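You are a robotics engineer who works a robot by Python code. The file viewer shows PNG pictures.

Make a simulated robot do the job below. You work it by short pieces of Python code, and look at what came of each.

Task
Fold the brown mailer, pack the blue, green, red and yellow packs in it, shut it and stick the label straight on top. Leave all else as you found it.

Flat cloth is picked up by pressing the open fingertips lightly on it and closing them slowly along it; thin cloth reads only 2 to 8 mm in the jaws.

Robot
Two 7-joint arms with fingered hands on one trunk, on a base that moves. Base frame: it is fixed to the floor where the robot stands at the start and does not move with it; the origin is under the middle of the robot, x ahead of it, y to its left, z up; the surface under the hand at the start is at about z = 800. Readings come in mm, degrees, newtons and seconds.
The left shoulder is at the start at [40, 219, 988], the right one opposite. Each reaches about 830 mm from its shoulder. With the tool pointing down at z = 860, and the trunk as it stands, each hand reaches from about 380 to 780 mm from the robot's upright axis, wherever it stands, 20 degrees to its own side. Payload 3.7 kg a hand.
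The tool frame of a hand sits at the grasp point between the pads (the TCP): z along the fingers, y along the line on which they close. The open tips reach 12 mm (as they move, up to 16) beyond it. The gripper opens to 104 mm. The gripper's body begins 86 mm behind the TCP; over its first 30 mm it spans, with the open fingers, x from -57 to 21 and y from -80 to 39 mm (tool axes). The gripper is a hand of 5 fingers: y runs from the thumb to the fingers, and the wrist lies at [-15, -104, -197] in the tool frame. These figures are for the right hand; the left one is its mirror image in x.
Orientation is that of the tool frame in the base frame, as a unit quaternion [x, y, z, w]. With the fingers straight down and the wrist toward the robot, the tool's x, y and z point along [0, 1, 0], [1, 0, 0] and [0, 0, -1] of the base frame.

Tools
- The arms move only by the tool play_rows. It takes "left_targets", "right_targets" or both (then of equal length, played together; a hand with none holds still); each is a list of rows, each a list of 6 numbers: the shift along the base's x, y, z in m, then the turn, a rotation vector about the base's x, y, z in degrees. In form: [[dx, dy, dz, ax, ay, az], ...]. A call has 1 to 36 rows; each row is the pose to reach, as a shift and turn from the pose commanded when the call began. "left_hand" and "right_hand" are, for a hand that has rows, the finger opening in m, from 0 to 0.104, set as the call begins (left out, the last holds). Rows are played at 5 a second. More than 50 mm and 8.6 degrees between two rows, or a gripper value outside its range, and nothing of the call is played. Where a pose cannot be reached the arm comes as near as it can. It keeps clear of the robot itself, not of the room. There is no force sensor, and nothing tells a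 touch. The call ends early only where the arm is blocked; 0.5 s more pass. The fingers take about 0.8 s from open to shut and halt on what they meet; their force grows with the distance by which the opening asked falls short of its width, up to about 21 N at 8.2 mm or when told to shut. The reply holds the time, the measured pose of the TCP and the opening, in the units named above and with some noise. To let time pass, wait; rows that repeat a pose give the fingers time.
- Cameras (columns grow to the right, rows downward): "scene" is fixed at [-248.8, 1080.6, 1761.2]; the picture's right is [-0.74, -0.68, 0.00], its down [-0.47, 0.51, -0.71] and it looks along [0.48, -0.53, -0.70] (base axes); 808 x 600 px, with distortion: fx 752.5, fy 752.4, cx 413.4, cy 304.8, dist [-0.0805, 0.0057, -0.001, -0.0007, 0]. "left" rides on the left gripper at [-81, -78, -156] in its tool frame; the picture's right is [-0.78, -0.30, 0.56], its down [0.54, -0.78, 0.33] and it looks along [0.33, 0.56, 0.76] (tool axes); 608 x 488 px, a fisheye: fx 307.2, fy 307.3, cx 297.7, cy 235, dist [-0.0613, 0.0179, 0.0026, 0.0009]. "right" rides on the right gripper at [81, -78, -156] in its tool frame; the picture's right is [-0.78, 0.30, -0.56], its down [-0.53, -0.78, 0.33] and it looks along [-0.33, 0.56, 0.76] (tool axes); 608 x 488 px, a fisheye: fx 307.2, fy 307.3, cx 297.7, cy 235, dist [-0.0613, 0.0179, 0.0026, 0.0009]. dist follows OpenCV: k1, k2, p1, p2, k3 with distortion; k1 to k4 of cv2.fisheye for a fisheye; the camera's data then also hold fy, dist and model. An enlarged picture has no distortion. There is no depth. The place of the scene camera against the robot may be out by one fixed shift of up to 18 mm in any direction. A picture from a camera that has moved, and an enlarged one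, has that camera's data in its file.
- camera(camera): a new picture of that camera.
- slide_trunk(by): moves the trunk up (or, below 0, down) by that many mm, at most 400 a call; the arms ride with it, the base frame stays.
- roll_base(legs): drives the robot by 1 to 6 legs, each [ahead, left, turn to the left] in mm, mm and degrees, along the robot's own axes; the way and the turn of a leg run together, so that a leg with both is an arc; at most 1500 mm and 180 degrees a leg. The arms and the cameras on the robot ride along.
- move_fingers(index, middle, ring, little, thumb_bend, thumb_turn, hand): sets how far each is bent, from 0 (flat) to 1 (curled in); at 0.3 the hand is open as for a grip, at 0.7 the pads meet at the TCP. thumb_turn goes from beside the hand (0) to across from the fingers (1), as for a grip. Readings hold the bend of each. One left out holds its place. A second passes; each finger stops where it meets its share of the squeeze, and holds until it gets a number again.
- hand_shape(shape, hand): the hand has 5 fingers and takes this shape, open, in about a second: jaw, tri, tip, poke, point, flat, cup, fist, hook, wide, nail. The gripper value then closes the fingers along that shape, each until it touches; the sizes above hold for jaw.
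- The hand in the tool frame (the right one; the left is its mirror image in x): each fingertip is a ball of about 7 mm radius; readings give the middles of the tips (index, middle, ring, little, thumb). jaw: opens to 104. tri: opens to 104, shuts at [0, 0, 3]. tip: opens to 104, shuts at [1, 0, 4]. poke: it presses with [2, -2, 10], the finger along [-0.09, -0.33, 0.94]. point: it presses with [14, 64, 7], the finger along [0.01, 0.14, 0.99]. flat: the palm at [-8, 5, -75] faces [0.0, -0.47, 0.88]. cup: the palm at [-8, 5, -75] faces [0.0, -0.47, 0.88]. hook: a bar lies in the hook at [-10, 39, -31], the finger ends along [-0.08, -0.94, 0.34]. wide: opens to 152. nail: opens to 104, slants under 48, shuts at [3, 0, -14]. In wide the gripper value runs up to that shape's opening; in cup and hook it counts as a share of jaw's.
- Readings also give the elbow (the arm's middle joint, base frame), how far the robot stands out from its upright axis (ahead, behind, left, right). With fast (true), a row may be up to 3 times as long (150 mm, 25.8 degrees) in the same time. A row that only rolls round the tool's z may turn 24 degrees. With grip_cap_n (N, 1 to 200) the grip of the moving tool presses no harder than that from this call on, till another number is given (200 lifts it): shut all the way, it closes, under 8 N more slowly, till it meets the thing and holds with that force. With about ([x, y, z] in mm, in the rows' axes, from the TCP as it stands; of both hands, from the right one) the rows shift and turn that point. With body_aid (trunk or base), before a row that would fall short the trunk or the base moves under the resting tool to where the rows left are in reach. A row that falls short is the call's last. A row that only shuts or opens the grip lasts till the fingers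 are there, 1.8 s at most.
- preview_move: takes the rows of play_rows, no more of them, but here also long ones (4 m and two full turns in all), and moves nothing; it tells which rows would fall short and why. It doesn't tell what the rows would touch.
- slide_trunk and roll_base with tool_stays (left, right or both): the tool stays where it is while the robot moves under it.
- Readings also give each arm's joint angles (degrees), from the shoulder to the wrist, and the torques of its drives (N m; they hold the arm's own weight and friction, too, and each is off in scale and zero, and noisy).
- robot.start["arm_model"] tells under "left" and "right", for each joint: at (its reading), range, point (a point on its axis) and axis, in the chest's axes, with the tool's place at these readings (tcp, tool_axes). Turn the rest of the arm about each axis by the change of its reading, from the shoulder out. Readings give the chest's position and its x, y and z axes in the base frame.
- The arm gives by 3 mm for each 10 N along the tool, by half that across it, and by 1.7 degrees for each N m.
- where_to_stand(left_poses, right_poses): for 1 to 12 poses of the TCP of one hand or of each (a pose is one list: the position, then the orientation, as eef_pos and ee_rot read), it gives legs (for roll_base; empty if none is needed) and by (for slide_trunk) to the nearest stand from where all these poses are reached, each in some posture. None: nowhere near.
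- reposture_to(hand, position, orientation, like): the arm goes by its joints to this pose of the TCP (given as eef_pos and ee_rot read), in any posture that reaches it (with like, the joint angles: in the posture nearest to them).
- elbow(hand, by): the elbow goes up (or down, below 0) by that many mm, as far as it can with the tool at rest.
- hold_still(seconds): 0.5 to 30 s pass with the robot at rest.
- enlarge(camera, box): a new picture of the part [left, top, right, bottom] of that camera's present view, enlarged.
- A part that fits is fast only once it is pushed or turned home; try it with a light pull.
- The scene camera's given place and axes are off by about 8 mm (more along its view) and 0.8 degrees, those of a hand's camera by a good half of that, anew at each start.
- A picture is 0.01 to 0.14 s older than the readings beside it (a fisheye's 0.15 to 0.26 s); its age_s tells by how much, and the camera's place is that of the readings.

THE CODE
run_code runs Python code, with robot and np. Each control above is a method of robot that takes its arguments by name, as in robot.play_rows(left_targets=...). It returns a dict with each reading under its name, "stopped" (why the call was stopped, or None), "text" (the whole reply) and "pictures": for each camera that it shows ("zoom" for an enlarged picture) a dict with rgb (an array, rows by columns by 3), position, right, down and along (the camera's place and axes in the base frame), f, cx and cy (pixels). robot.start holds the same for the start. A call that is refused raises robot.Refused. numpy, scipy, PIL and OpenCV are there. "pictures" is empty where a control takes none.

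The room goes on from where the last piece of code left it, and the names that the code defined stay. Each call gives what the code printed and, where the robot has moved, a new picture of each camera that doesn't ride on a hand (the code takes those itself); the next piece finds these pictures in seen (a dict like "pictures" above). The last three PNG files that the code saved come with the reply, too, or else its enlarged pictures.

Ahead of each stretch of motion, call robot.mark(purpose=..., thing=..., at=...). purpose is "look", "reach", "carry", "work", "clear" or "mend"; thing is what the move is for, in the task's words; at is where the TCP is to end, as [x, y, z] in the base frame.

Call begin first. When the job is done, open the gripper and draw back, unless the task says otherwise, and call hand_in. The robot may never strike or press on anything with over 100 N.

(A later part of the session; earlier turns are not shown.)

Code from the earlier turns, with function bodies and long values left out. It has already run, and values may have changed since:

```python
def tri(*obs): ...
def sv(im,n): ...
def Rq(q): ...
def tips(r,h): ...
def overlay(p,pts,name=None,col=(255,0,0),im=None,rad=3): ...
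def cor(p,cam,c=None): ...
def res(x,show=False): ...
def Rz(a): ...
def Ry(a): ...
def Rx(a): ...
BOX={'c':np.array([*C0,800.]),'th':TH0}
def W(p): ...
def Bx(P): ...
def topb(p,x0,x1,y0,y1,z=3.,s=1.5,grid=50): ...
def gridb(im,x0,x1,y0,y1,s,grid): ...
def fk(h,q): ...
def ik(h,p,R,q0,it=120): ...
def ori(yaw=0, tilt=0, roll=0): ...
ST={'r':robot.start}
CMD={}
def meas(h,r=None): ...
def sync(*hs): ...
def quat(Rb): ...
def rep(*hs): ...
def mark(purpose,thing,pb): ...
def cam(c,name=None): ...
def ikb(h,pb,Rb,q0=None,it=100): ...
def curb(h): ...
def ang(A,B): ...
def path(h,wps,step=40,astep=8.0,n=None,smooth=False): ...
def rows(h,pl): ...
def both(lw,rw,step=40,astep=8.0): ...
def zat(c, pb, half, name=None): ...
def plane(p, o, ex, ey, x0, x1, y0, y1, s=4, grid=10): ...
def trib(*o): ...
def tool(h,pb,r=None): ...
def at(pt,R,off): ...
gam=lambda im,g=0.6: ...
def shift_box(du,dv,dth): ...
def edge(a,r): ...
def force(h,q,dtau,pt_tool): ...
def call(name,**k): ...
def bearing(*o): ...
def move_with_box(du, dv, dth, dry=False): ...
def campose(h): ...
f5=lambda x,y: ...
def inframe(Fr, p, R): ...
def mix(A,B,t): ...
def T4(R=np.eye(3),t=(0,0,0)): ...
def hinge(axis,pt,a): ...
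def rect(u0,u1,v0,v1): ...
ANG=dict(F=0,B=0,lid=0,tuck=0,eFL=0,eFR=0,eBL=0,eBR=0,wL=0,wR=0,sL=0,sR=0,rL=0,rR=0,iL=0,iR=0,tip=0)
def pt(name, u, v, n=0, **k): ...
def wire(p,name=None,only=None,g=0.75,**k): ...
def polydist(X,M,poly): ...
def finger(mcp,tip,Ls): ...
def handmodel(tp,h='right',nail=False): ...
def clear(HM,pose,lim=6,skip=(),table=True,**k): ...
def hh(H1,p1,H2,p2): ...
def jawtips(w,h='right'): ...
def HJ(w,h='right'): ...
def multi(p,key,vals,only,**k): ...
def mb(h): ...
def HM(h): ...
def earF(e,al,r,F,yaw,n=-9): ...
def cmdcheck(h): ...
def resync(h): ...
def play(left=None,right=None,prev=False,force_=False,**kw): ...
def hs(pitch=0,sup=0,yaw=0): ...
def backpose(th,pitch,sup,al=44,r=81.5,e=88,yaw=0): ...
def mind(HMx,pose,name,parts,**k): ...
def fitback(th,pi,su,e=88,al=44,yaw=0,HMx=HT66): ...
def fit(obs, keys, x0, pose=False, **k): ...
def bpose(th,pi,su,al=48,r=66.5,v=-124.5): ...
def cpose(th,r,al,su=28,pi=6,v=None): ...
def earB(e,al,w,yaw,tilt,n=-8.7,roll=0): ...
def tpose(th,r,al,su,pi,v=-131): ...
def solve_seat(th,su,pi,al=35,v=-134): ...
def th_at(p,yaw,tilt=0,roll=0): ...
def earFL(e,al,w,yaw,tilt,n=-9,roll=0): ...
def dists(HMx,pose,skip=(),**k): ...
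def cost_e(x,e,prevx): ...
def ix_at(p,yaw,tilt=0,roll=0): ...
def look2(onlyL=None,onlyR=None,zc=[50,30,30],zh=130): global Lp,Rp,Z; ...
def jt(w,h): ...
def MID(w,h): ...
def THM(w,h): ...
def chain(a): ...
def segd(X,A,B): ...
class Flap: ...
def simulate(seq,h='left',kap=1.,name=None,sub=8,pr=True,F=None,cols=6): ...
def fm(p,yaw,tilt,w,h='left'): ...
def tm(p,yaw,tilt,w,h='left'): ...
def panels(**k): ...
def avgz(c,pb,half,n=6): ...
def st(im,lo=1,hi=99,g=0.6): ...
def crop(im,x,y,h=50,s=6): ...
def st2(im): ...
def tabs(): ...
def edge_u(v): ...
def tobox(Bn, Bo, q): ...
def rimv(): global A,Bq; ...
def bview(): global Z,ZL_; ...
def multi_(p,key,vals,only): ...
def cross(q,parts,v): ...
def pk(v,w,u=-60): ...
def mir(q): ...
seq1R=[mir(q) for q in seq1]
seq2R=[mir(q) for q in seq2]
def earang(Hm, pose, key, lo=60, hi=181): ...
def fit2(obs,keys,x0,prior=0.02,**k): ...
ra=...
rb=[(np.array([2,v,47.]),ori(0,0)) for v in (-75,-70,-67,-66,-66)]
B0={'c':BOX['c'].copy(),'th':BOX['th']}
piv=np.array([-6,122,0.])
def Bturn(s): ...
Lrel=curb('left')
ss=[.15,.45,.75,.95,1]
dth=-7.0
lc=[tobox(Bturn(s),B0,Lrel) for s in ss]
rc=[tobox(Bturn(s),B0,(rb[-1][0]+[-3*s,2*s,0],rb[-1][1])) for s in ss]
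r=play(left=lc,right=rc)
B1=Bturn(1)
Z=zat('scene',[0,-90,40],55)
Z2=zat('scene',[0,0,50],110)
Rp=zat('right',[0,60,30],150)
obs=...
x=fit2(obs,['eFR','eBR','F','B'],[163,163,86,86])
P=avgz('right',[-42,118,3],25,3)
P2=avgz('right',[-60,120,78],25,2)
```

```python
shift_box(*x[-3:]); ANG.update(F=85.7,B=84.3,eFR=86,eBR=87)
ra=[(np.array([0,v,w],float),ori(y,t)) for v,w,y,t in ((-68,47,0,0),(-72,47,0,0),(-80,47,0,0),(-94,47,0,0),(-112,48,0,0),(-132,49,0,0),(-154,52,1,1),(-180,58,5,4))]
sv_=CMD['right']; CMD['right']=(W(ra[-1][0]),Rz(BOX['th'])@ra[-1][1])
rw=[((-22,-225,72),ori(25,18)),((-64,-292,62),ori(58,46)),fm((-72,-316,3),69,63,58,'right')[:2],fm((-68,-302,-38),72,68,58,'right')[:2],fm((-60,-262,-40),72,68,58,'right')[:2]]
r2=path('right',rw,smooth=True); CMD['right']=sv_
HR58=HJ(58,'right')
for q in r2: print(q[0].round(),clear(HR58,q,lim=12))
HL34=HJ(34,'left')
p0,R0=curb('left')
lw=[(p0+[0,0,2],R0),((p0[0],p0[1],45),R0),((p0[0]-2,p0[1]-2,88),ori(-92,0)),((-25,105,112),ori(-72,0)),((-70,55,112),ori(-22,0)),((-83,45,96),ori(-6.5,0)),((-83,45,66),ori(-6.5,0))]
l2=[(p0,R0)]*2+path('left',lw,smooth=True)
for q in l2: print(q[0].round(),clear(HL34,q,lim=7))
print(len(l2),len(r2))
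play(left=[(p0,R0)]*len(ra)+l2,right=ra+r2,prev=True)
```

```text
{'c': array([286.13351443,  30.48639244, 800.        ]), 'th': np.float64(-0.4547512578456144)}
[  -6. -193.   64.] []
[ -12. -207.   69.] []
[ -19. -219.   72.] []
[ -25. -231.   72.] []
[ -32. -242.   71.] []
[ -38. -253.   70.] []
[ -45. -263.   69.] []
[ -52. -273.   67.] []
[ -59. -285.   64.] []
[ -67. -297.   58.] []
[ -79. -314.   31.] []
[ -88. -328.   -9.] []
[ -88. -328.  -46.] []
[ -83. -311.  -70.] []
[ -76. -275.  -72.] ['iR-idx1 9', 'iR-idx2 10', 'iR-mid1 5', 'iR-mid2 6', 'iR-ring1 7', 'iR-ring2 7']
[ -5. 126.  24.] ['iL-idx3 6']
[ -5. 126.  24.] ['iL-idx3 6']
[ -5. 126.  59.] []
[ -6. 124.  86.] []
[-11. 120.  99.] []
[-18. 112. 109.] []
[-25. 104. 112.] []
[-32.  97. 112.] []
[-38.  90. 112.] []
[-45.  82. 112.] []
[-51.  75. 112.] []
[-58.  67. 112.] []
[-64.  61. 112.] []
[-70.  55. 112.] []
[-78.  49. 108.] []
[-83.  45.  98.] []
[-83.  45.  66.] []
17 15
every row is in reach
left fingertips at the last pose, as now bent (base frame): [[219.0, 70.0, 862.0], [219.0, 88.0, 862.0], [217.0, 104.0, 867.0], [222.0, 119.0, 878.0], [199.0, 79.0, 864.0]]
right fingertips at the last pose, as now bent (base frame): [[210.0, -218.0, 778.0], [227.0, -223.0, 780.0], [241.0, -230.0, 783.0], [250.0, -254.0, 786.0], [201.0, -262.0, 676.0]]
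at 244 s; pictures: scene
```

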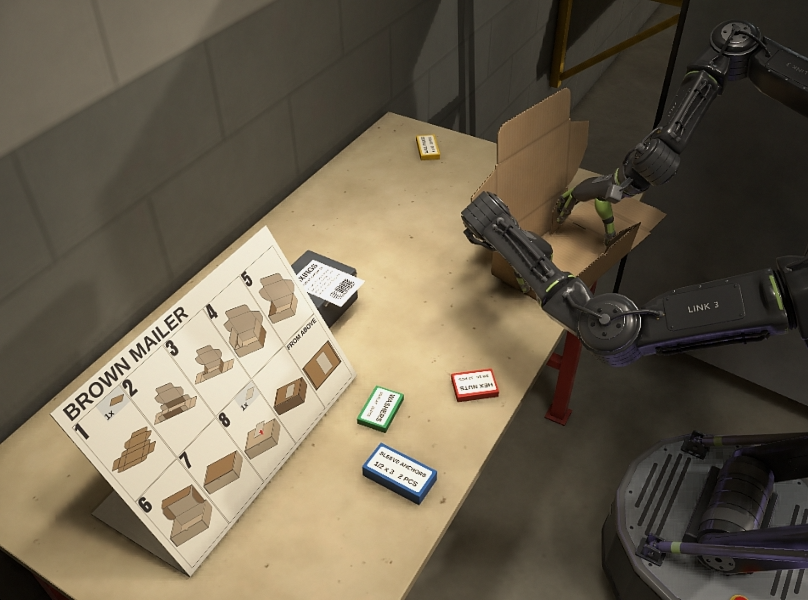

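```python
mark('clear','brown mailer: right ears',ra[-1][0])
r=play(right=ra,rh=58,quiet=True)
mark('reach','brown mailer: right side wall',r2[-1][0])
r=play(left=l2[:6],right=r2[:6],lh=34)
Z=zat('scene',[0,-110,40],50); Z2=zat('scene',[0,0,50],110); Rp=zat('right',[0,60,30],110)
sv(np.hstack([wire(Z,only=['floor','F','B','sR','iR','eFR','eBR'])[:600],gam(Rp['rgb'],.6)[:600]]),'a.png')
wire(Z2,'b.png',only=['floor','F','B','sR','iR','sL'])
```

```text
t 248.8 stopped None
left [-18.3 115.2 109.5]  err [-0.3  3.   0.7] [ 0.1  0.  -0.3] w 34.9 jaw bend [0.57, 0.56, 0.57, 0.57, 0.56, 1.0]
   tips [[-19.8, 90.2, 105.5], [-2.8, 93.3, 105.7], [13.9, 96.0, 109.4], [29.4, 97.7, 122.4], [-23.2, 138.9, 107.3]]
   q [61.0, 32.1, -47.7, 84.5, 89.8, -86.7, -47.8] tau [16.82, 1.46, 6.24, 2.45, 0.54, 0.49, -0.02] elbow [-281.  329.  215.]
right [ -37.4 -254.2   69.1]  err [ 0.9 -1.6 -1.4] [-0.2  0.   0.5] w 56.7 jaw bend [0.48, 0.48, 0.47, 0.48, 0.49, 1.0]
   tips [[-14.4, -229.1, 83.0], [-4.5, -241.6, 83.0], [5.4, -255.1, 85.2], [11.5, -270.2, 96.7], [-62.3, -272.9, 48.1]]
   q [86.8, 87.2, -121.2, 131.9, -22.5, -19.9, 98.9] tau [6.63, 0.2, 4.49, 1.59, -0.21, -0.29, -0.01] elbow [-315. -608.  322.]
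at 249 s; pictures: scene, a.png, b.png
```

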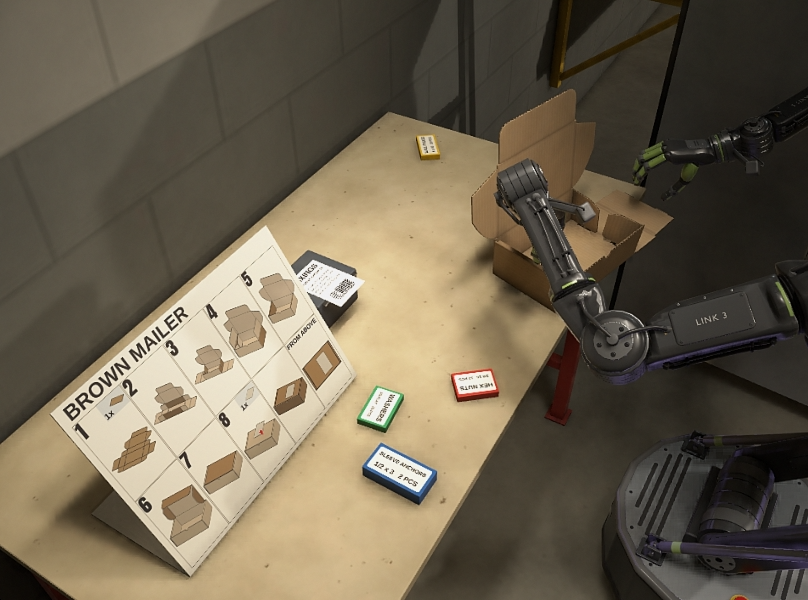

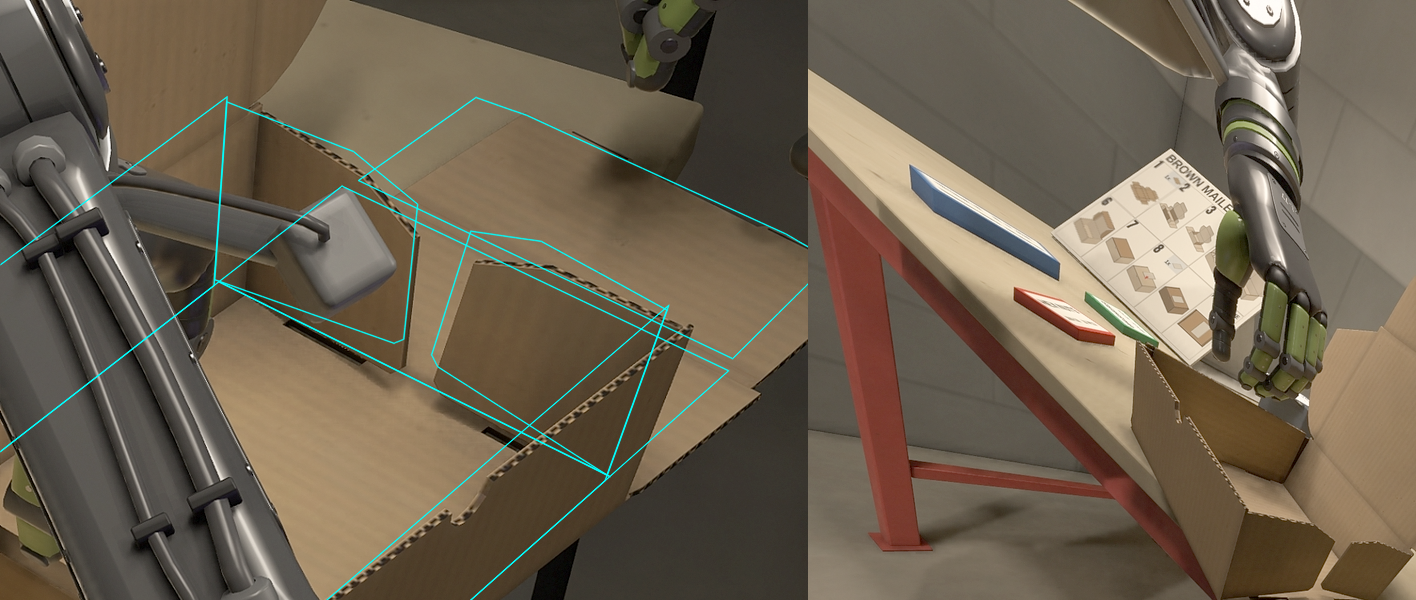

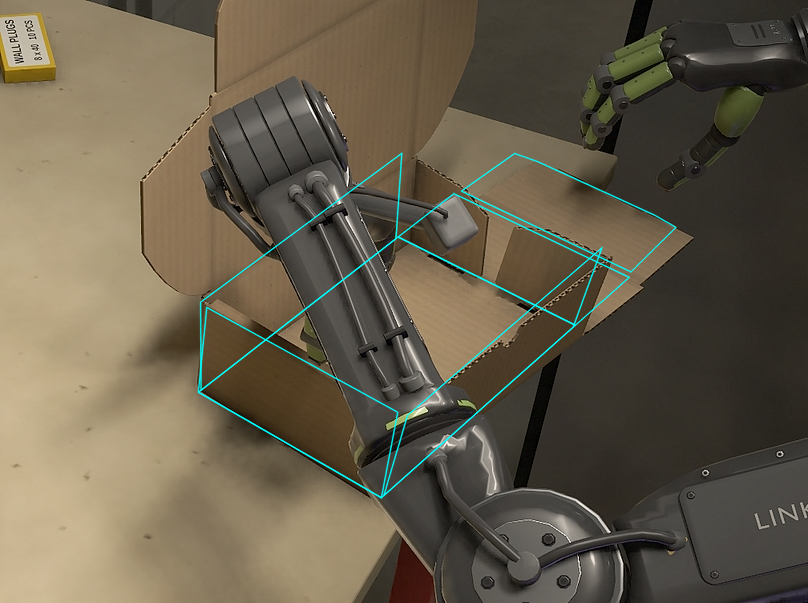

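```python
obs=[(Z,'eBR',140,-197.5,418,236),(Z,'eBR',85,-197.5,405,366),(Z,'B',157,-122.5,259,104),(Z,'floor',78,-121,243,293),
(Z,'eFR',-140,-197.5,476,264),(Z,'eFR',-85,-197.5,434,383),(Z,'eFR',-152,-172,548,263),(Z,'F',-157,-122.5,691,326),(Z,'sR',-81,-204,759,394),(Z,'floor',-80,-124,630,496),(Z,'iR',74,-285.5,516,121),(Z2,'iR',-74,-285.5,692,237),(Z2,'sL',81,125.5,200,392),(Z2,'sL',81,204,206,298)]
x=fit2(obs,['eFR','eBR','F','B'],[92,92,86,86])
shift_box(*x[-3:]); ANG.update(eFR=x[0],eBR=x[1],F=x[2],B=x[3])
print('edge',[round(edge_u(v)) for v in (125,45,0,-125,-210,-280)],ST['r']['stands out'])
rw=[((-64,-292,62),ori(58,46)),fm((-68,-316,3),70,63,58,'right')[:2],fm((-64,-302,-38),73,68,58,'right')[:2],fm((-57,-262,-40),73,68,58,'right')[:2]]
r2=path('right',rw,smooth=True)
for q in r2: print(q[0].round(),clear(HR58,q,lim=12))
uF=pt('F',-79.5-58,45)[0]; print(uF)
lw=[((-70,62,112),ori(-22,0)),((uF,55,96),ori(-6.5,0)),((uF,55,64),ori(-6.5,0))]
l2=path('left',lw,smooth=True)
for q in l2: print(q[0].round(),clear(HL34,q,lim=7))
play(left=l2,right=r2,prev=True)
```

```text
{'eFR': 96.3, 'eBR': 97.2, 'F': 85.2, 'B': 84.8, 'du': -4.9, 'dv': 0.2, 'dth': -2.3} [ 0.5 -0.7 -0.4  1.2 -0.4  0.2 -0.2  1.3 -0.6 -1.2 -0.   0.2  1.2  1.4
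 -0.1 -0.8  0.4 -0.4 -0.6  0.1  0.5 -3.7 -0.   0.4 -0.8 -2.5  0.9  4.
 -0.1  0.  -0. ]
{'c': array([281.25262911,  30.72941675, 800.        ]), 'th': np.float64(-2.773357400097046)}
edge [-103, -81, -68, -33, -10, 10] [571.0, 362.0, 454.0, 604.0]
[ -37. -264.   70.] []
[ -49. -275.   67.] []
[ -60. -287.   64.] []
[ -69. -300.   55.] []
[ -78. -316.   26.] []
[ -84. -329.  -11.] []
[ -84. -328.  -47.] []
[ -79. -311.  -70.] []
[ -73. -275.  -72.] ['iR-idx1 7', 'iR-idx2 8', 'iR-mid1 5', 'iR-mid2 6', 'iR-ring1 7', 'iR-ring2 7']
-84.39472162567904
[-25. 103. 110.] []
[-31.  95. 111.] []
[-38.  88. 111.] []
[-45.  81. 112.] []
[-51.  76. 112.] []
[-58.  70. 112.] []
[-65.  65. 112.] []
[-71.  61. 112.] []
[-79.  57. 107.] []
[-84.  55.  97.] []
[-84.  55.  64.] []
every row is in reach
left fingertips at the last pose, as now bent (base frame): [[223.0, 82.0, 860.0], [227.0, 98.0, 860.0], [230.0, 115.0, 864.0], [233.0, 130.0, 876.0], [176.0, 96.0, 861.0]]
right fingertips at the last pose, as now bent (base frame): [[196.0, -222.0, 759.0], [212.0, -228.0, 759.0], [226.0, -236.0, 761.0], [236.0, -251.0, 768.0], [192.0, -251.0, 692.0]]
at 249 s; pictures: scene
```

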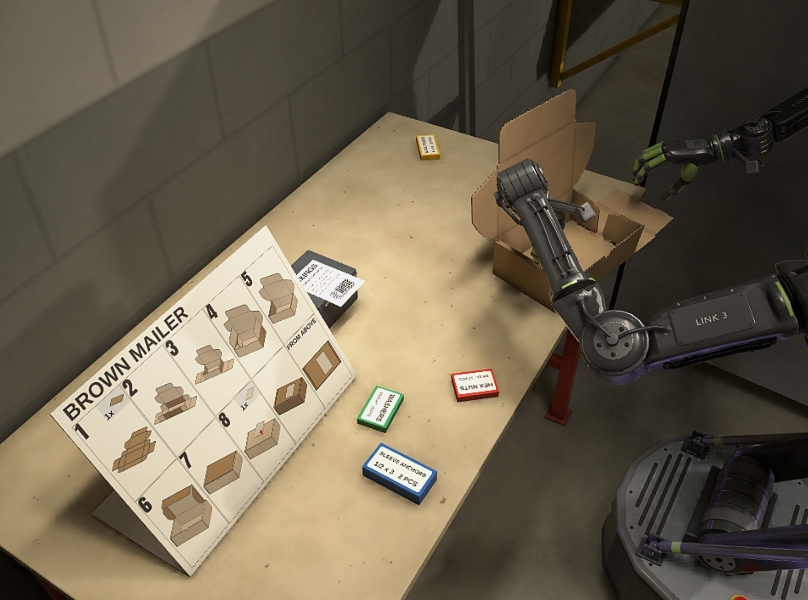

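```python
mark('reach','brown mailer: right side wall',r2[-1][0])
r=play(left=l2,right=r2)
RF=ori(-6.5,0)
la=[(np.array([u,55,w]),RF) for u,w in ((-84.4,63),(-84.4,63),(-84.4,63),(-84.4,62),(-83.5,59),(-81.5,57),(-79,56),(-78,56))]
mark('work','brown mailer: hold it down by the front wall',la[-1][0])
r=play(left=la,lh=0); rep('right'); print(r['stands out'])
Z=zat('scene',[0,-110,40],50); Z2=zat('scene',[0,0,50],110); Lp=zat('left',[0,-120,30],130); Rp=cor(cam('right'),'right')
sv(np.hstack([wire(Z,only=['floor','F','B','sR','iR','eFR','eBR'])[:600],wire(Lp,only=['floor','F','B','sR','iR','eFR','eBR'])[:600]]),'a.png')
wire(Z2,'b.png',only=['floor','F','B','sR','iR','sL']); wire(Rp,'c.png',only=['floor','F','sR','iR'])
```

```text
t 255.2 stopped None
left [-81.9  55.5  63.1]  err [ 2.5  0.5 -0.9] [ 0.2 -0.  -0.1] w 34.9 jaw bend [0.57, 0.57, 0.57, 0.57, 0.56, 1.0]
   tips [[-58.6, 46.6, 59.1], [-56.3, 63.6, 59.3], [-53.9, 80.4, 63.1], [-50.8, 95.6, 76.1], [-106.0, 58.0, 60.9]]
   q [46.9, 34.2, -56.7, 125.2, 33.5, -89.6, 48.8] tau [12.64, 0.82, 5.38, 2.66, -0.77, 0.67, 0.08] elbow [-334.  315.  158.]
right [ -72.1 -273.6  -73.3]  err [ 0.4  1.6 -1.4] [-0.6 -0.   0.1] w 56.7 jaw bend [0.48, 0.48, 0.47, 0.48, 0.49, 1.0]
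   tips [[-72.2, -254.8, -41.7], [-57.1, -259.9, -41.3], [-41.8, -266.9, -39.7], [-30.6, -282.0, -33.2], [-75.7, -284.5, -109.0]]
   q [-6.7, 40.1, -16.6, 66.6, -17.5, 77.8, 48.4] tau [4.43, 7.29, 2.41, 3.6, 0.79, 0.57, 0.05] elbow [-355. -516.   90.]
t 257.2 stopped None
left [-77.7  56.3  56.6]  err [0.3 1.3 0.6] [ 0.1 -0.1 -0.1] w 0.1 jaw bend [0.71, 0.71, 0.71, 0.72, 0.68, 1.0]
   tips [[-74.0, 49.8, 52.8], [-73.7, 68.4, 54.0], [-73.7, 83.7, 55.8], [-70.5, 98.0, 68.6], [-87.2, 56.2, 55.4]]
   q [46.4, 33.9, -57.2, 123.6, 32.7, -88.0, 48.2] tau [12.56, 1.53, 5.51, 2.84, -0.72, 0.48, 0.06] elbow [-329.  315.  153.]
t 257.2 stopped None
right [ -72.1 -273.5  -73.3]  err [ 0.4  1.7 -1.4] [-0.6 -0.   0.1] w 56.7 jaw bend [0.48, 0.48, 0.47, 0.48, 0.49, 1.0]
   tips [[-72.2, -254.7, -41.7], [-57.1, -259.8, -41.3], [-41.9, -266.8, -39.7], [-30.6, -281.9, -33.2], [-75.7, -284.4, -109.0]]
   q [-6.7, 40.0, -16.6, 66.6, -17.5, 77.7, 48.4] tau [5.31, 7.47, 2.54, 3.57, 0.81, 0.72, 0.05] elbow [-355. -516.   90.]
[483.0, 363.0, 456.0, 506.0]
at 257 s; pictures: scene, a.png, b.png, c.png
```

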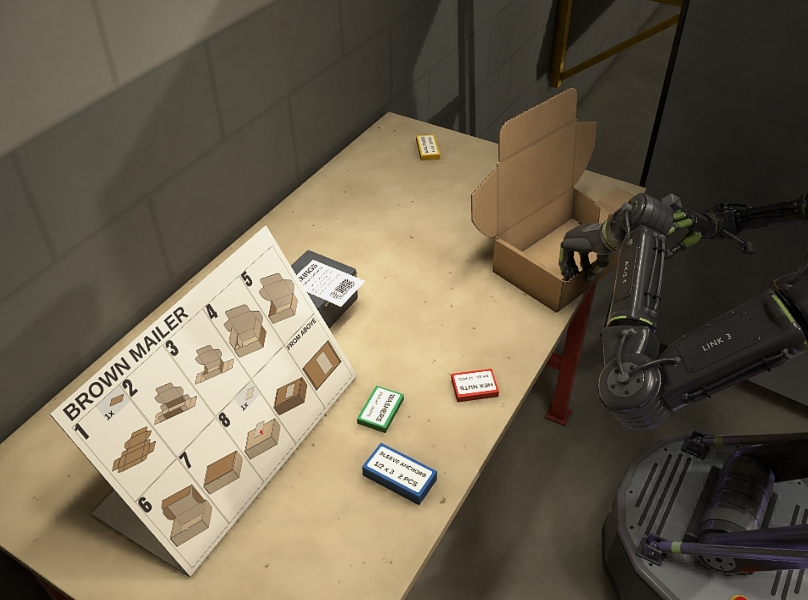

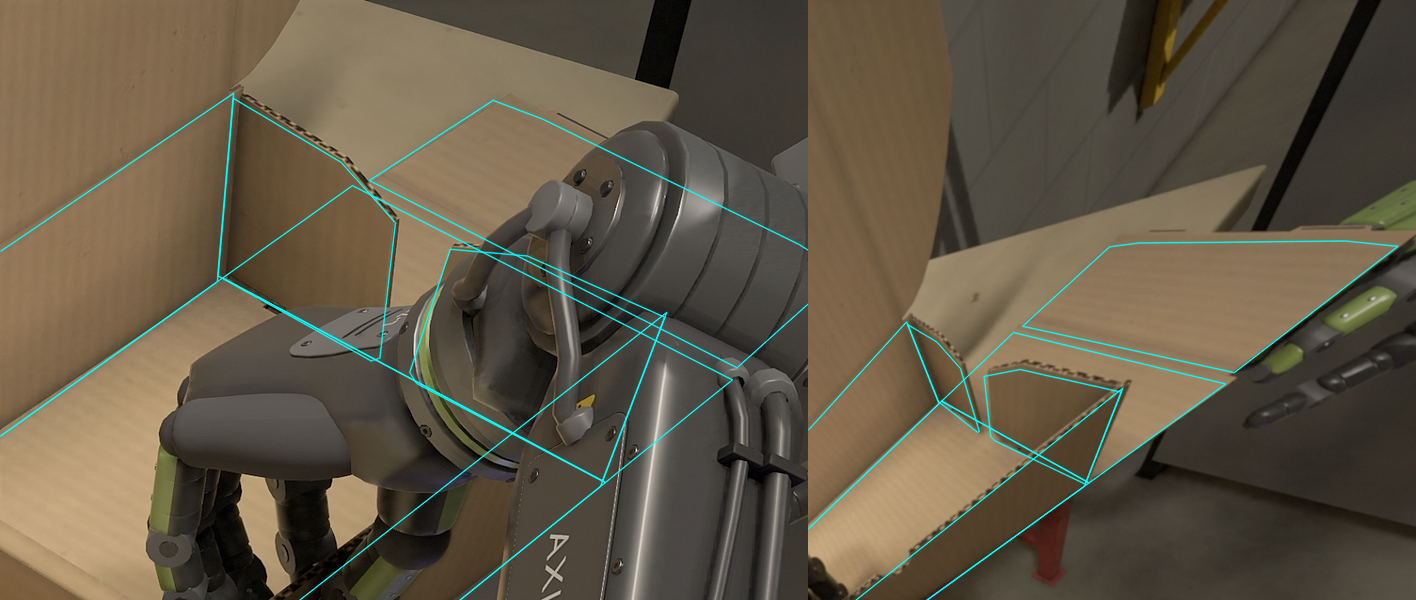

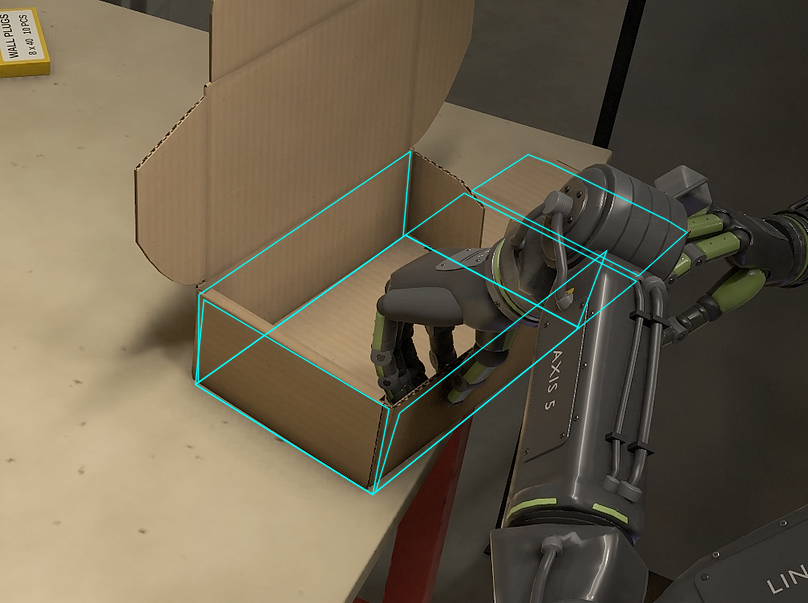

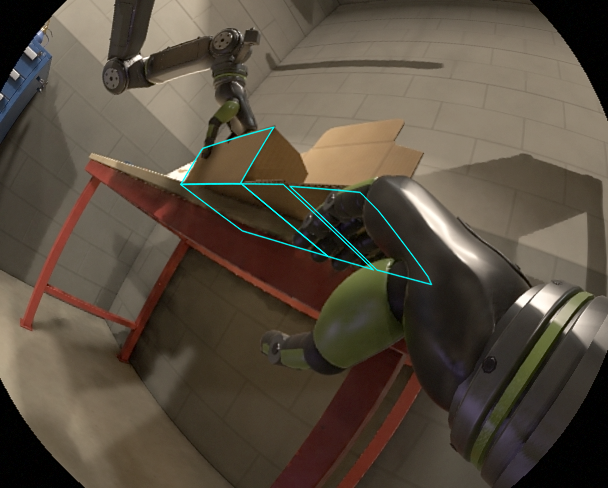

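```python
la=[(np.array([u,55,w]),RF) for u,w in ((-78,52.5),(-77.5,49.5),(-76,48.5),(-74.5,48.5))]
mark('work','brown mailer: hold it down by the front wall',la[-1][0])
tau0=np.array(ST['r']['left_joint torques'])
r=play(left=la); print(r['left_fingertips'])
print(force('left',r['left_joint angles'],np.array(r['left_joint torques'])-tau0,[0,0,0]))
def shiftq(q,d): return (q[0]+d,q[1])
ra=path('right',[shiftq(q,[3*(1-i/6),0,0]) for i,q in enumerate(seq1R[1:4])],step=22,astep=5,smooth=True)
mark('work','brown mailer: right side wall',ra[-1][0])
r=play(right=ra); rep('left')
ANG.update(sR=25,rR=10,iR=10)
Z2=zat('scene',[0,-40,50],110); Lp=zat('left',[0,-120,30],130)
wire(Lp,'a.png',only=['floor','F','B','sR','iR','eFR','eBR'])
wire(Z2,'b.png',only=['floor','F','B','sR','iR','sL'])
```

```text
t 258.4 stopped None
left [-74.4  54.8  55.2]  err [ 0.1 -0.2  6.7] [-0.2 -0.5 -0.2] w 0.1 jaw bend [0.71, 0.72, 0.72, 0.72, 0.67, 1.0]
   tips [[-71.6, 52.0, 52.4], [-71.9, 65.8, 53.1], [-71.2, 82.8, 54.9], [-67.2, 96.6, 67.0], [-83.0, 55.9, 53.0]]
   q [46.2, 33.7, -57.2, 122.8, 32.3, -87.1, 47.7] tau [8.9, 1.97, 2.57, -0.2, -0.36, -0.13, 0.03] elbow [-333.  311.  153.]
[[-2.5, 3.1, 2.8], [11.2, 1.2, 2.1], [28.1, -0.1, 0.2], [42.3, 2.4, -11.9], [0.1, -8.7, 2.1]]
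(array([  3.1,  -1.2, -12.1]), array([ 0.26, -0.54,  0.11, -0.21,  0.01, -0.07,  0.04]))
t 260.8 stopped None
right [ -64.2 -249.8   32.1]  err [-0.2 -0.1 -0. ] [-0.2 -0.3  0.1] w 57.8 jaw bend [0.48, 0.47, 0.47, 0.48, 0.48, 1.0]
   tips [[-65.1, -231.2, 63.8], [-49.1, -235.0, 64.9], [-34.4, -242.3, 65.9], [-22.6, -257.0, 72.4], [-67.3, -260.6, -3.7]]
   q [-12.5, 49.7, -11.9, 91.4, -13.0, 62.3, 56.6] tau [4.09, 8.71, 2.84, 4.26, 0.82, 0.54, 0.04] elbow [-359. -557.  127.]
t 260.8 stopped None
left [-72.9  54.7  54.8]  err [ 1.6 -0.3  6.3] [-0.  -0.5  0. ] w 0.1 jaw bend [0.71, 0.71, 0.72, 0.72, 0.68, 1.0]
   tips [[-69.2, 47.7, 50.3], [-68.9, 64.4, 51.4], [-69.8, 82.6, 54.6], [-65.8, 96.5, 66.7], [-81.5, 55.8, 52.6]]
   q [46.2, 33.6, -57.2, 122.6, 32.2, -87.2, 47.9] tau [9.45, 1.77, 2.78, 0.39, -0.33, -0.13, -0.08] elbow [-335.  311.  152.]
at 261 s; pictures: scene, a.png, b.png
```

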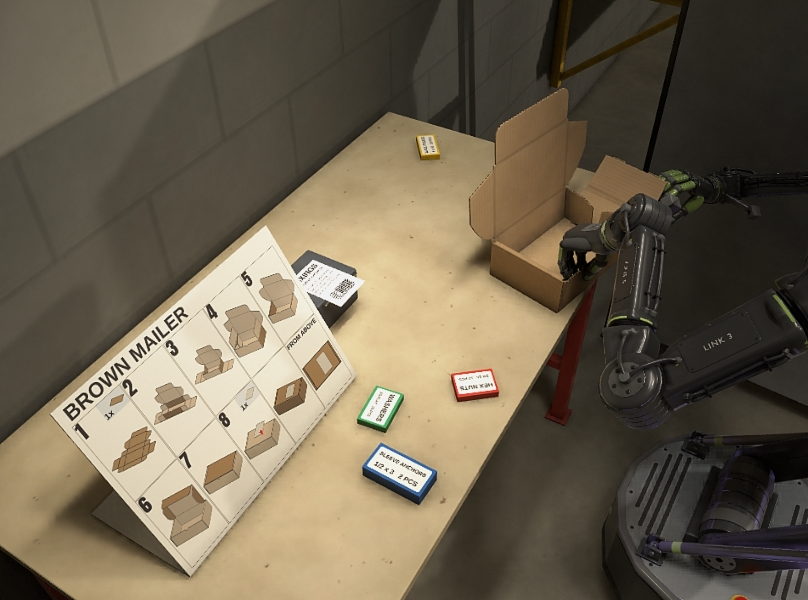

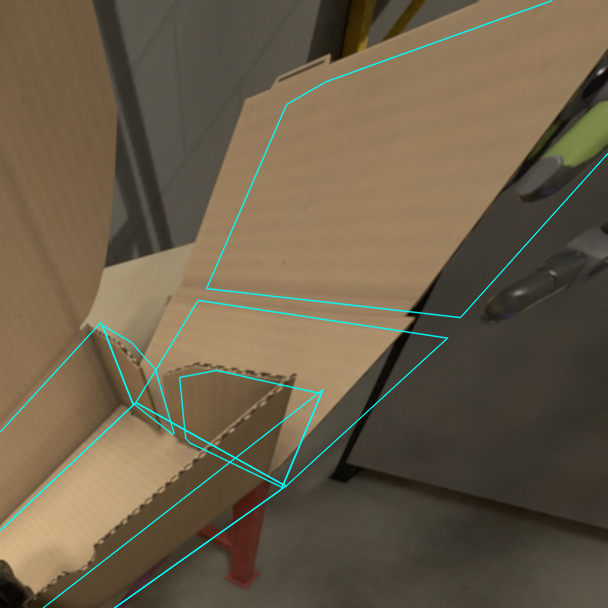

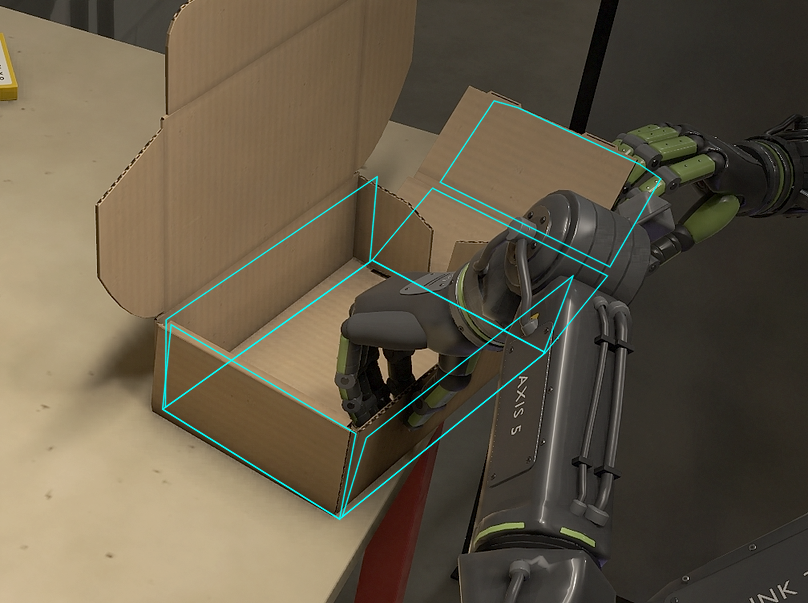

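```python
obs=[(Z2,'sL',81,125.5,152,410),(Z2,'sL',81,204,158,322),(Z2,'sL',-81,125.5,337,517),(Z2,'B',157,-122.5,358,173),(Z2,'floor',78,-121,353,257),(Z2,'iR',74,-285.5,470,86),
(Lp,'F',-157,-122.5,295,376),(Lp,'sR',-81,-204,416,319),(Lp,'sR',81,-204,169,297),(Lp,'iR',74,-285.5,245,100),(Lp,'B',157,-122.5,88,325),(Lp,'floor',78,-121,124,408)]
x=fit2(obs,['sR','iR','F','B'],[25,10,89,85])
shift_box(*x[-3:]); ANG.update(sR=x[0],iR=x[1],F=x[2],B=x[3]); rep()
full=path('right',[q[:2] for q in seq1R[4:]+seq2R],step=22,astep=5,smooth=True)
print([hh(HR58,q,HM('left'),mb('left')) for q in full])
play(right=full,prev=True)
```

```text
{'sR': 34.7, 'iR': 0.1, 'F': 86.1, 'B': 83.9, 'du': 7.3, 'dv': 2.0, 'dth': 1.9} [ 0.9 -0.8  2.3  1.6  0.7 -0.1  0.9 -0.7  1.1  1.9  0.7 -0.8 -0.3  1.8
 -2.2  0.1  1.7 -2.6 -0.1  0.2 -0.7 -0.  -2.7 -2.4  0.1  0.   0. ]
{'c': array([288.64035647,  32.4152314 , 800.        ]), 'th': np.float64(-0.8246101205087715)}
t 260.8 stopped None
left [-78.3  55.4  54.8]  err [ 1.6 -0.3  6.3] [-0.  -0.5  0. ] w 0.1 jaw bend [0.71, 0.71, 0.72, 0.72, 0.68, 1.0]
   tips [[-74.9, 48.2, 50.3], [-74.1, 64.9, 51.4], [-74.3, 83.2, 54.6], [-69.9, 96.9, 66.7], [-86.9, 56.7, 52.6]]
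   q [46.2, 33.6, -57.2, 122.6, 32.2, -87.2, 47.9] tau [9.45, 1.77, 2.78, 0.39, -0.33, -0.13, -0.08] elbow [-332.  320.  152.]
right [ -80.1 -249.3   32.1]  err [-0.2 -0.1 -0. ] [-0.2 -0.3  0.1] w 57.8 jaw bend [0.48, 0.47, 0.47, 0.48, 0.48, 1.0]
   tips [[-80.3, -230.6, 63.8], [-64.4, -235.0, 64.9], [-50.0, -242.8, 65.9], [-38.7, -257.9, 72.4], [-83.5, -260.0, -3.7]]
   q [-12.5, 49.7, -11.9, 91.4, -13.0, 62.3, 56.6] tau [4.09, 8.71, 2.84, 4.26, 0.82, 0.54, 0.04] elbow [-385. -547.  127.]
['idx2-cam 232', 'idx2-cam 220', 'idx2-cam 207', 'idx2-cam 192', 'idx2-cam 178', 'idx2-cam 166', 'idx3-palm 150', 'idx3-palm 135', 'idx3-idx1 125', 'idx3-idx1 119', 'idx3-idx1 115', 'idx3-idx1 112', 'idx2-idx1 109', 'idx2-idx1 104', 'idx2-idx1 100', 'idx2-idx1 97', 'idx2-idx1 94', 'idx2-idx1 92', 'idx1-idx1 88', 'idx1-idx1 84', 'idx1-idx1 82']
every row is in reach
right fingertips at the last pose, as now bent (base frame): [[265.0, -31.0, 862.0], [282.0, -30.0, 861.0], [298.0, -31.0, 865.0], [313.0, -31.0, 878.0], [270.0, -103.0, 853.0]]
at 261 s; pictures: scene
```

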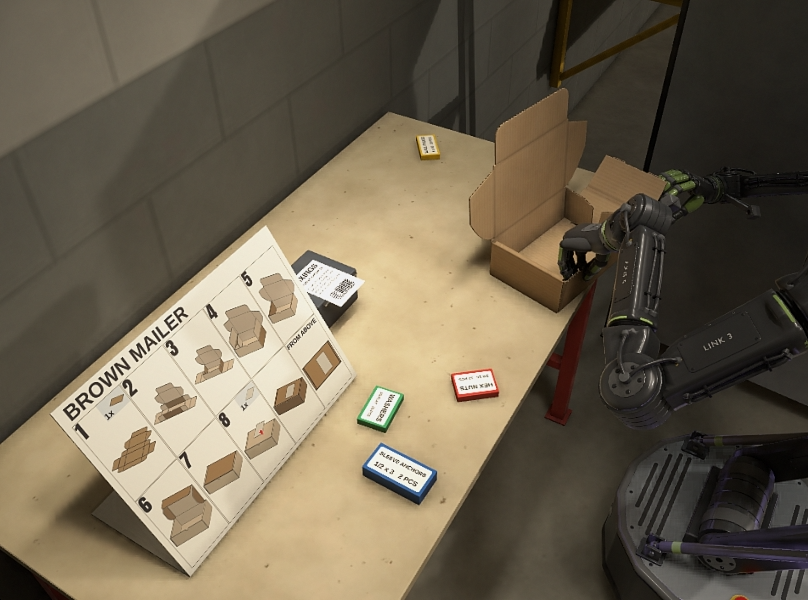

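```python
ra=path('right',[shiftq(q,[d,0,0]) for d,q in zip((-3,0,2),seq1R[4:7])],step=22,astep=5,smooth=True)
mark('work','brown mailer: right side wall',ra[-1][0])
r=play(right=ra); rep('left')
ANG.update(sR=72,rR=29,iR=27)
Z2=zat('scene',[0,-40,50],110); Lp=zat('left',[0,-120,50],130)
wire(Lp,'a.png',only=['floor','F','B','sR','iR'])
wire(Z2,'b.png',only=['floor','F','B','sR','iR','sL'])
```

```text
t 263.0 stopped None
right [ -41.7 -166.4   90.3]  err [ 0.3  0.3 -0.8] [-0.2 -0.   0.1] w 59.7 jaw bend [0.47, 0.48, 0.47, 0.48, 0.48, 1.0]
   tips [[-45.3, -147.7, 123.3], [-29.3, -150.3, 121.6], [-13.1, -154.8, 123.9], [0.7, -167.7, 130.4], [-43.5, -177.6, 54.5]]
   q [9.5, 47.7, -25.1, 92.8, -19.4, 56.5, 70.5] tau [8.41, 6.46, 3.66, 4.01, 0.92, 0.41, -0.03] elbow [-311. -522.  120.]
t 263.0 stopped None
left [-77.9  55.4  54.7]  err [ 2.  -0.3  6.2] [-0.  -0.5  0. ] w 0.1 jaw bend [0.71, 0.71, 0.72, 0.72, 0.68, 1.0]
   tips [[-74.5, 48.2, 50.2], [-73.7, 64.9, 51.3], [-73.9, 83.2, 54.5], [-69.5, 96.9, 66.6], [-86.5, 56.7, 52.5]]
   q [46.3, 33.6, -57.2, 122.6, 32.2, -87.2, 47.9] tau [9.05, 2.52, 2.86, 0.22, -0.33, -0.18, -0.11] elbow [-332.  320.  152.]
at 263 s; pictures: scene, a.png, b.png
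```

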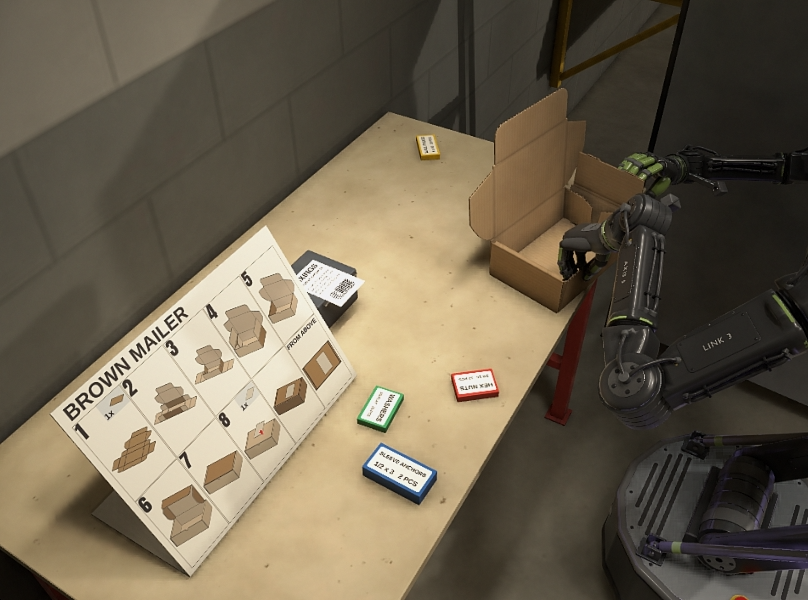

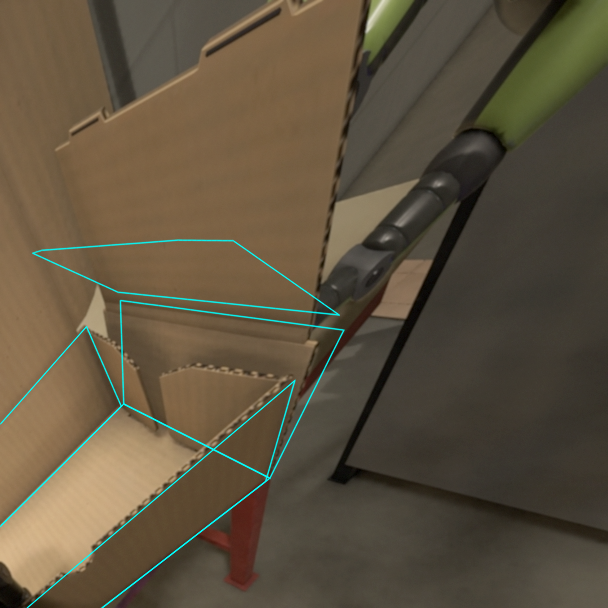

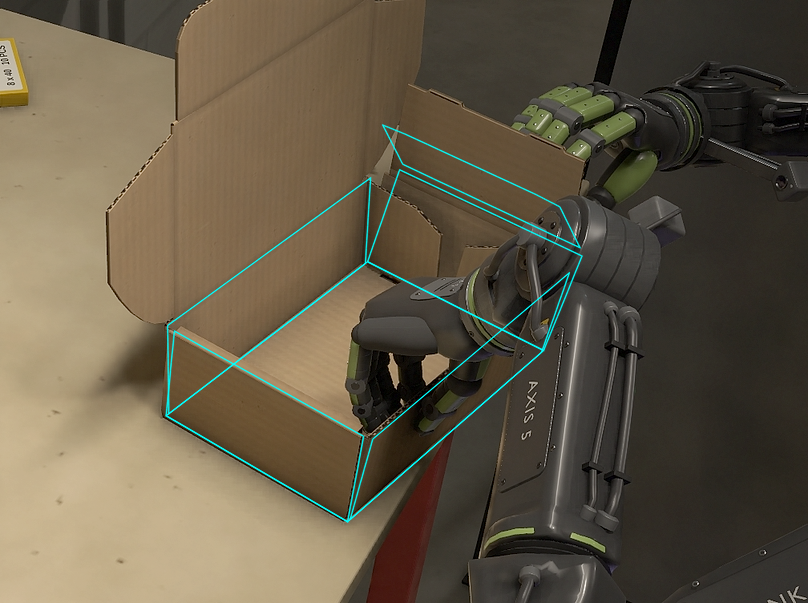

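```python
ra=path('right',[shiftq(q,[d,0,0]) for d,q in zip((3,3,5,7),seq1R[7:]+seq2R[:2])],step=16,astep=5,smooth=True)
mark('work','brown mailer: right side wall',ra[-1][0])
r=play(right=ra); rep('left')
ANG.update(sR=89,rR=46,iR=42)
Z2=zat('scene',[0,-40,50],110); Lp=zat('left',[0,-120,50],110); Rp=zat('right',[-40,-100,70],130)
sv(np.hstack([wire(Lp,only=['floor','F','B','sR','iR']),wire(Rp,only=['floor','F','sR','iR'])]),'a.png')
wire(Z2,'b.png',only=['floor','F','B','sR','iR','sL'])
```

```text
t 265.6 stopped None
right [  -8.9 -105.4   80.5]  err [ 1.1 -0.  -0.4] [ 0.  -0.3  0.2] w 57.5 jaw bend [0.48, 0.47, 0.47, 0.48, 0.48, 1.0]
   tips [[-15.3, -72.1, 95.0], [2.0, -71.4, 95.6], [18.0, -72.8, 98.0], [33.2, -77.7, 110.0], [-9.1, -136.2, 59.1]]
   q [50.8, 51.7, -60.3, 96.7, -57.0, 44.9, 114.9] tau [12.25, 4.29, 4.9, 1.82, 0.44, -0.45, -0.01] elbow [-195. -507.  209.]
t 265.6 stopped None
left [-77.9  55.9  54.3]  err [2.1 0.2 5.8] [-0.  -0.5  0. ] w 0.1 jaw bend [0.7, 0.71, 0.72, 0.72, 0.68, 1.0]
   tips [[-74.4, 48.7, 49.8], [-73.6, 65.4, 50.9], [-74.7, 84.1, 54.4], [-69.4, 97.4, 66.2], [-86.4, 57.2, 52.1]]
   q [46.3, 33.5, -57.2, 122.6, 32.1, -87.2, 47.9] tau [8.78, 2.55, 2.83, 0.55, -0.12, -0.33, -0.13] elbow [-328.  318.  151.]
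at 266 s; pictures: scene, a.png, b.png
```

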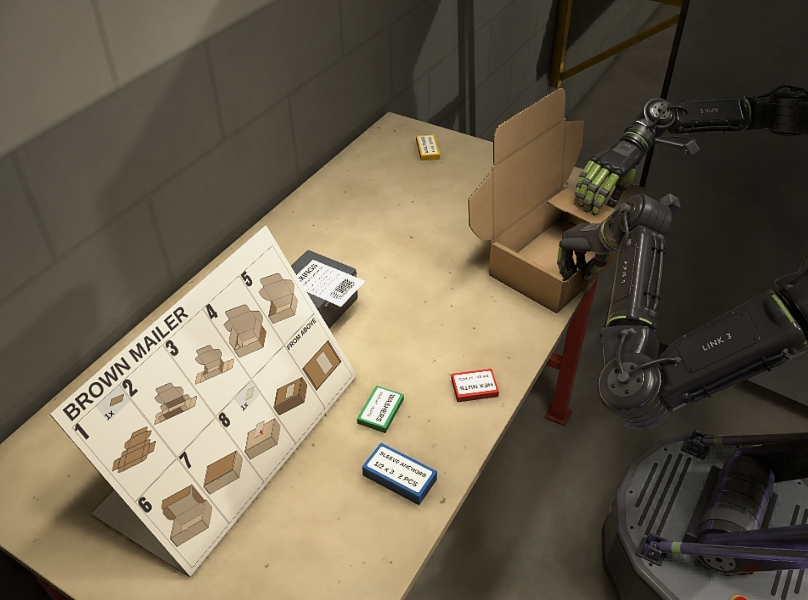

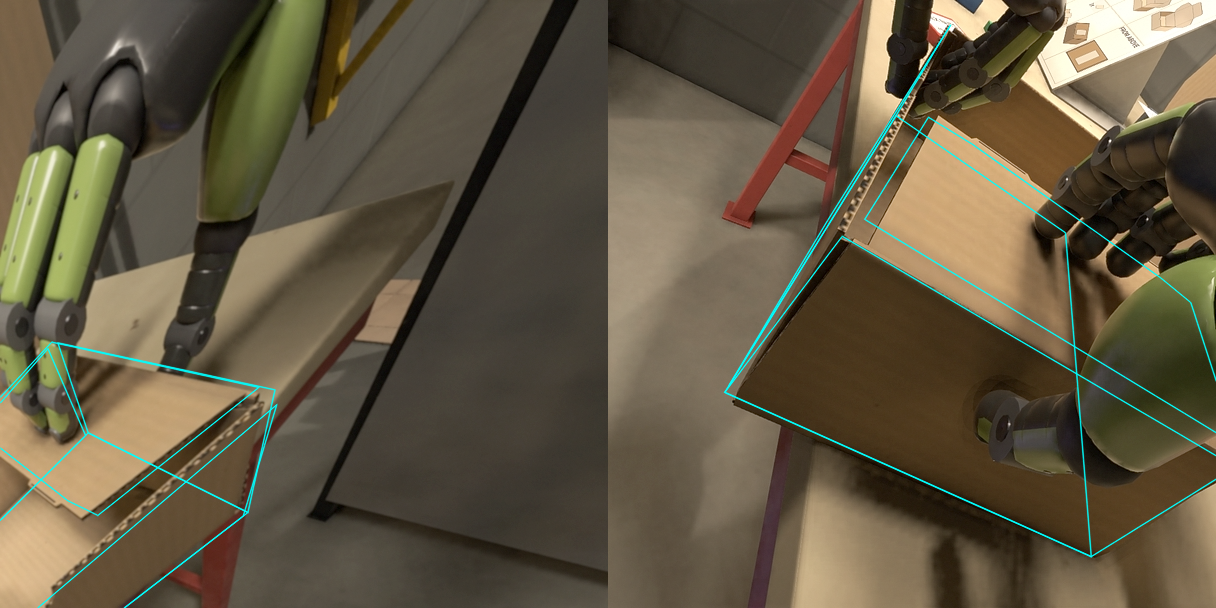

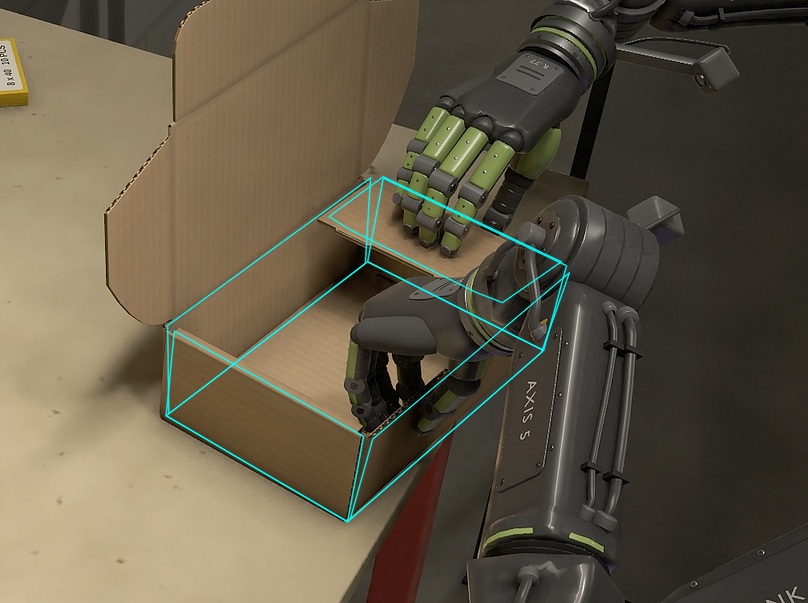

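```python
obs=[(Lp,'F',-157,-122.5,262,403),(Lp,'iR',-74,-285.5,82,518),(Lp,'rR',-76,-211,251,393),(Rp,'sR',-81,-125.5,125,402),(Rp,'sR',-81,-204,238,238),(Rp,'iR',-74,-285.5,322,113),(Rp,'sR',81,-125.5,483,555),
(Z2,'sL',81,125.5,161,417),(Z2,'sL',-81,125.5,346,521),(Z2,'iR',74,-285.5,318,219),(Z2,'F',-157,122.5,364,436)]
x=fit2(obs,['sR','rR','iR','F'],[89,45,42,88])
shift_box(*x[-3:]); ANG.update(sR=x[0],rR=x[1],iR=x[2],F=x[3]); rep()
```

```text
{'sR': 89.5, 'rR': 56.8, 'iR': 30.6, 'F': 88.3, 'du': 1.8, 'dv': 1.3, 'dth': 0.2} [-0.5 -0.1  4.6  0.1 -4.3  0.  -1.9 -4.5  0.1 -1.2  0.8  2.5  3.1  0.1
  0.1 -1.8  0.3  0.8  4.3 -0.8  1.3  0.2  0.   0.   0. ]
{'c': array([290.47348031,  33.6977997 , 800.        ]), 'th': np.float64(-0.6073682184909106)}
t 265.6 stopped None
left [-79.5  54.9  54.3]  err [2.1 0.2 5.8] [-0.  -0.5  0. ] w 0.1 jaw bend [0.7, 0.71, 0.72, 0.72, 0.68, 1.0]
   tips [[-76.1, 47.7, 49.8], [-75.1, 64.4, 50.9], [-76.2, 83.1, 54.4], [-70.8, 96.3, 66.2], [-88.0, 56.3, 52.1]]
   q [46.3, 33.5, -57.2, 122.6, 32.1, -87.2, 47.9] tau [8.78, 2.55, 2.83, 0.55, -0.12, -0.33, -0.13] elbow [-328.  318.  151.]
right [ -11.1 -106.6   80.5]  err [ 1.1 -0.  -0.4] [ 0.  -0.3  0.2] w 57.5 jaw bend [0.48, 0.47, 0.47, 0.48, 0.48, 1.0]
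   tips [[-17.4, -73.3, 95.0], [-0.1, -72.7, 95.6], [15.9, -74.2, 98.0], [31.0, -79.1, 110.0], [-11.5, -137.5, 59.1]]
   q [50.8, 51.7, -60.3, 96.7, -57.0, 44.9, 114.9] tau [12.25, 4.29, 4.9, 1.82, 0.44, -0.45, -0.01] elbow [-199. -508.  209.]
at 266 s; pictures: none, as the robot has not moved
```

```python
ra=path('right',[tm((-9,-135.5,57),91,18,58,'right')[:2],tm((-8,-135.5,52),92,7,58,'right')[:2]],step=16,astep=5,smooth=True)
RP=ori(94,0)
rb=[(np.array([-7,-105.5,50.]),ori(93,3)),(np.array([-7,-109,46.]),RP),(np.array([-7,-112,40.]),RP),(np.array([-7,-114,34.]),RP),(np.array([-7,-115,29.]),RP)]
print(ra[-1][0]); play(right=ra+rb,prev=True)
mark('work','brown mailer: right inner wall',rb[-1][0])
r=play(right=ra,quiet=True)
r=play(right=rb,rh=34); rep('left'); print(r['right_fingertips'])
ANG.update(sR=90,rR=70,iR=95)
def tabsR():
    P1=avgz('left',[-72,-120,78],20,2); P2=avgz('left',[-42,-118,3],20,2); P3=avgz('left',[42,-118,3],20,2)
    sv(np.hstack([st(crop(P1['rgb'],304,304,100,3),g=.7),st2(crop(P2['rgb'],304,304,120,2.5)),st2(crop(P3['rgb'],304,304,120,2.5))]),'c.png')
Z2=zat('scene',[0,-90,40],60); Lp=zat('left',[0,-110,30],90); Rp=zat('right',[-70,-120,70],60)
sv(np.hstack([st(Lp['rgb'],g=.6),st(Rp['rgb'],g=.7)]),'a.png')
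wire(Z2,'b.png',only=['floor','F','B','sR'])
```

```text
[ -9.27008281 -99.129587    59.21003648]
every row is in reach
right fingertips at the last pose, as now bent (base frame): [[274.0, -46.0, 824.0], [291.0, -44.0, 824.0], [307.0, -43.0, 827.0], [322.0, -40.0, 840.0], [285.0, -118.0, 825.0]]
t 268.8 stopped None
right [  -4.7 -114.9   28.9]  err [ 2.3  0.1 -0.1] [-0.3 -0.   0.2] w 33.9 jaw bend [0.57, 0.56, 0.59, 0.59, 0.59, 1.0]
   tips [[-12.3, -91.1, 25.2], [4.8, -89.2, 24.4], [21.1, -91.1, 27.6], [36.5, -88.1, 40.6], [-4.0, -135.0, 27.1]]
   q [68.2, 42.9, -78.4, 92.8, -82.7, 57.9, 138.6] tau [13.75, 2.1, 4.76, 1.5, 0.17, -0.24, 0.14] elbow [-149. -458.  246.]
t 268.8 stopped None
left [-78.6  56.1  53.5]  err [3.  1.4 5. ] [-0.2 -0.5  0.1] w 0.1 jaw bend [0.7, 0.71, 0.72, 0.72, 0.68, 1.0]
   tips [[-75.5, 48.2, 49.4], [-74.3, 65.6, 50.1], [-75.3, 84.3, 53.5], [-70.0, 97.6, 65.3], [-87.1, 57.5, 51.3]]
   q [46.3, 33.5, -57.2, 122.6, 32.2, -87.2, 47.9] tau [8.7, 2.68, 2.22, 0.64, -0.02, -0.46, -0.11] elbow [-328.  318.  151.]
[[5.9, 24.3, 3.6], [-11.3, 24.9, 4.3], [-27.4, 21.8, 1.2], [-43.0, 23.6, -11.8], [0.8, -20.1, 1.9]]
at 269 s; pictures: scene, a.png, b.png
```

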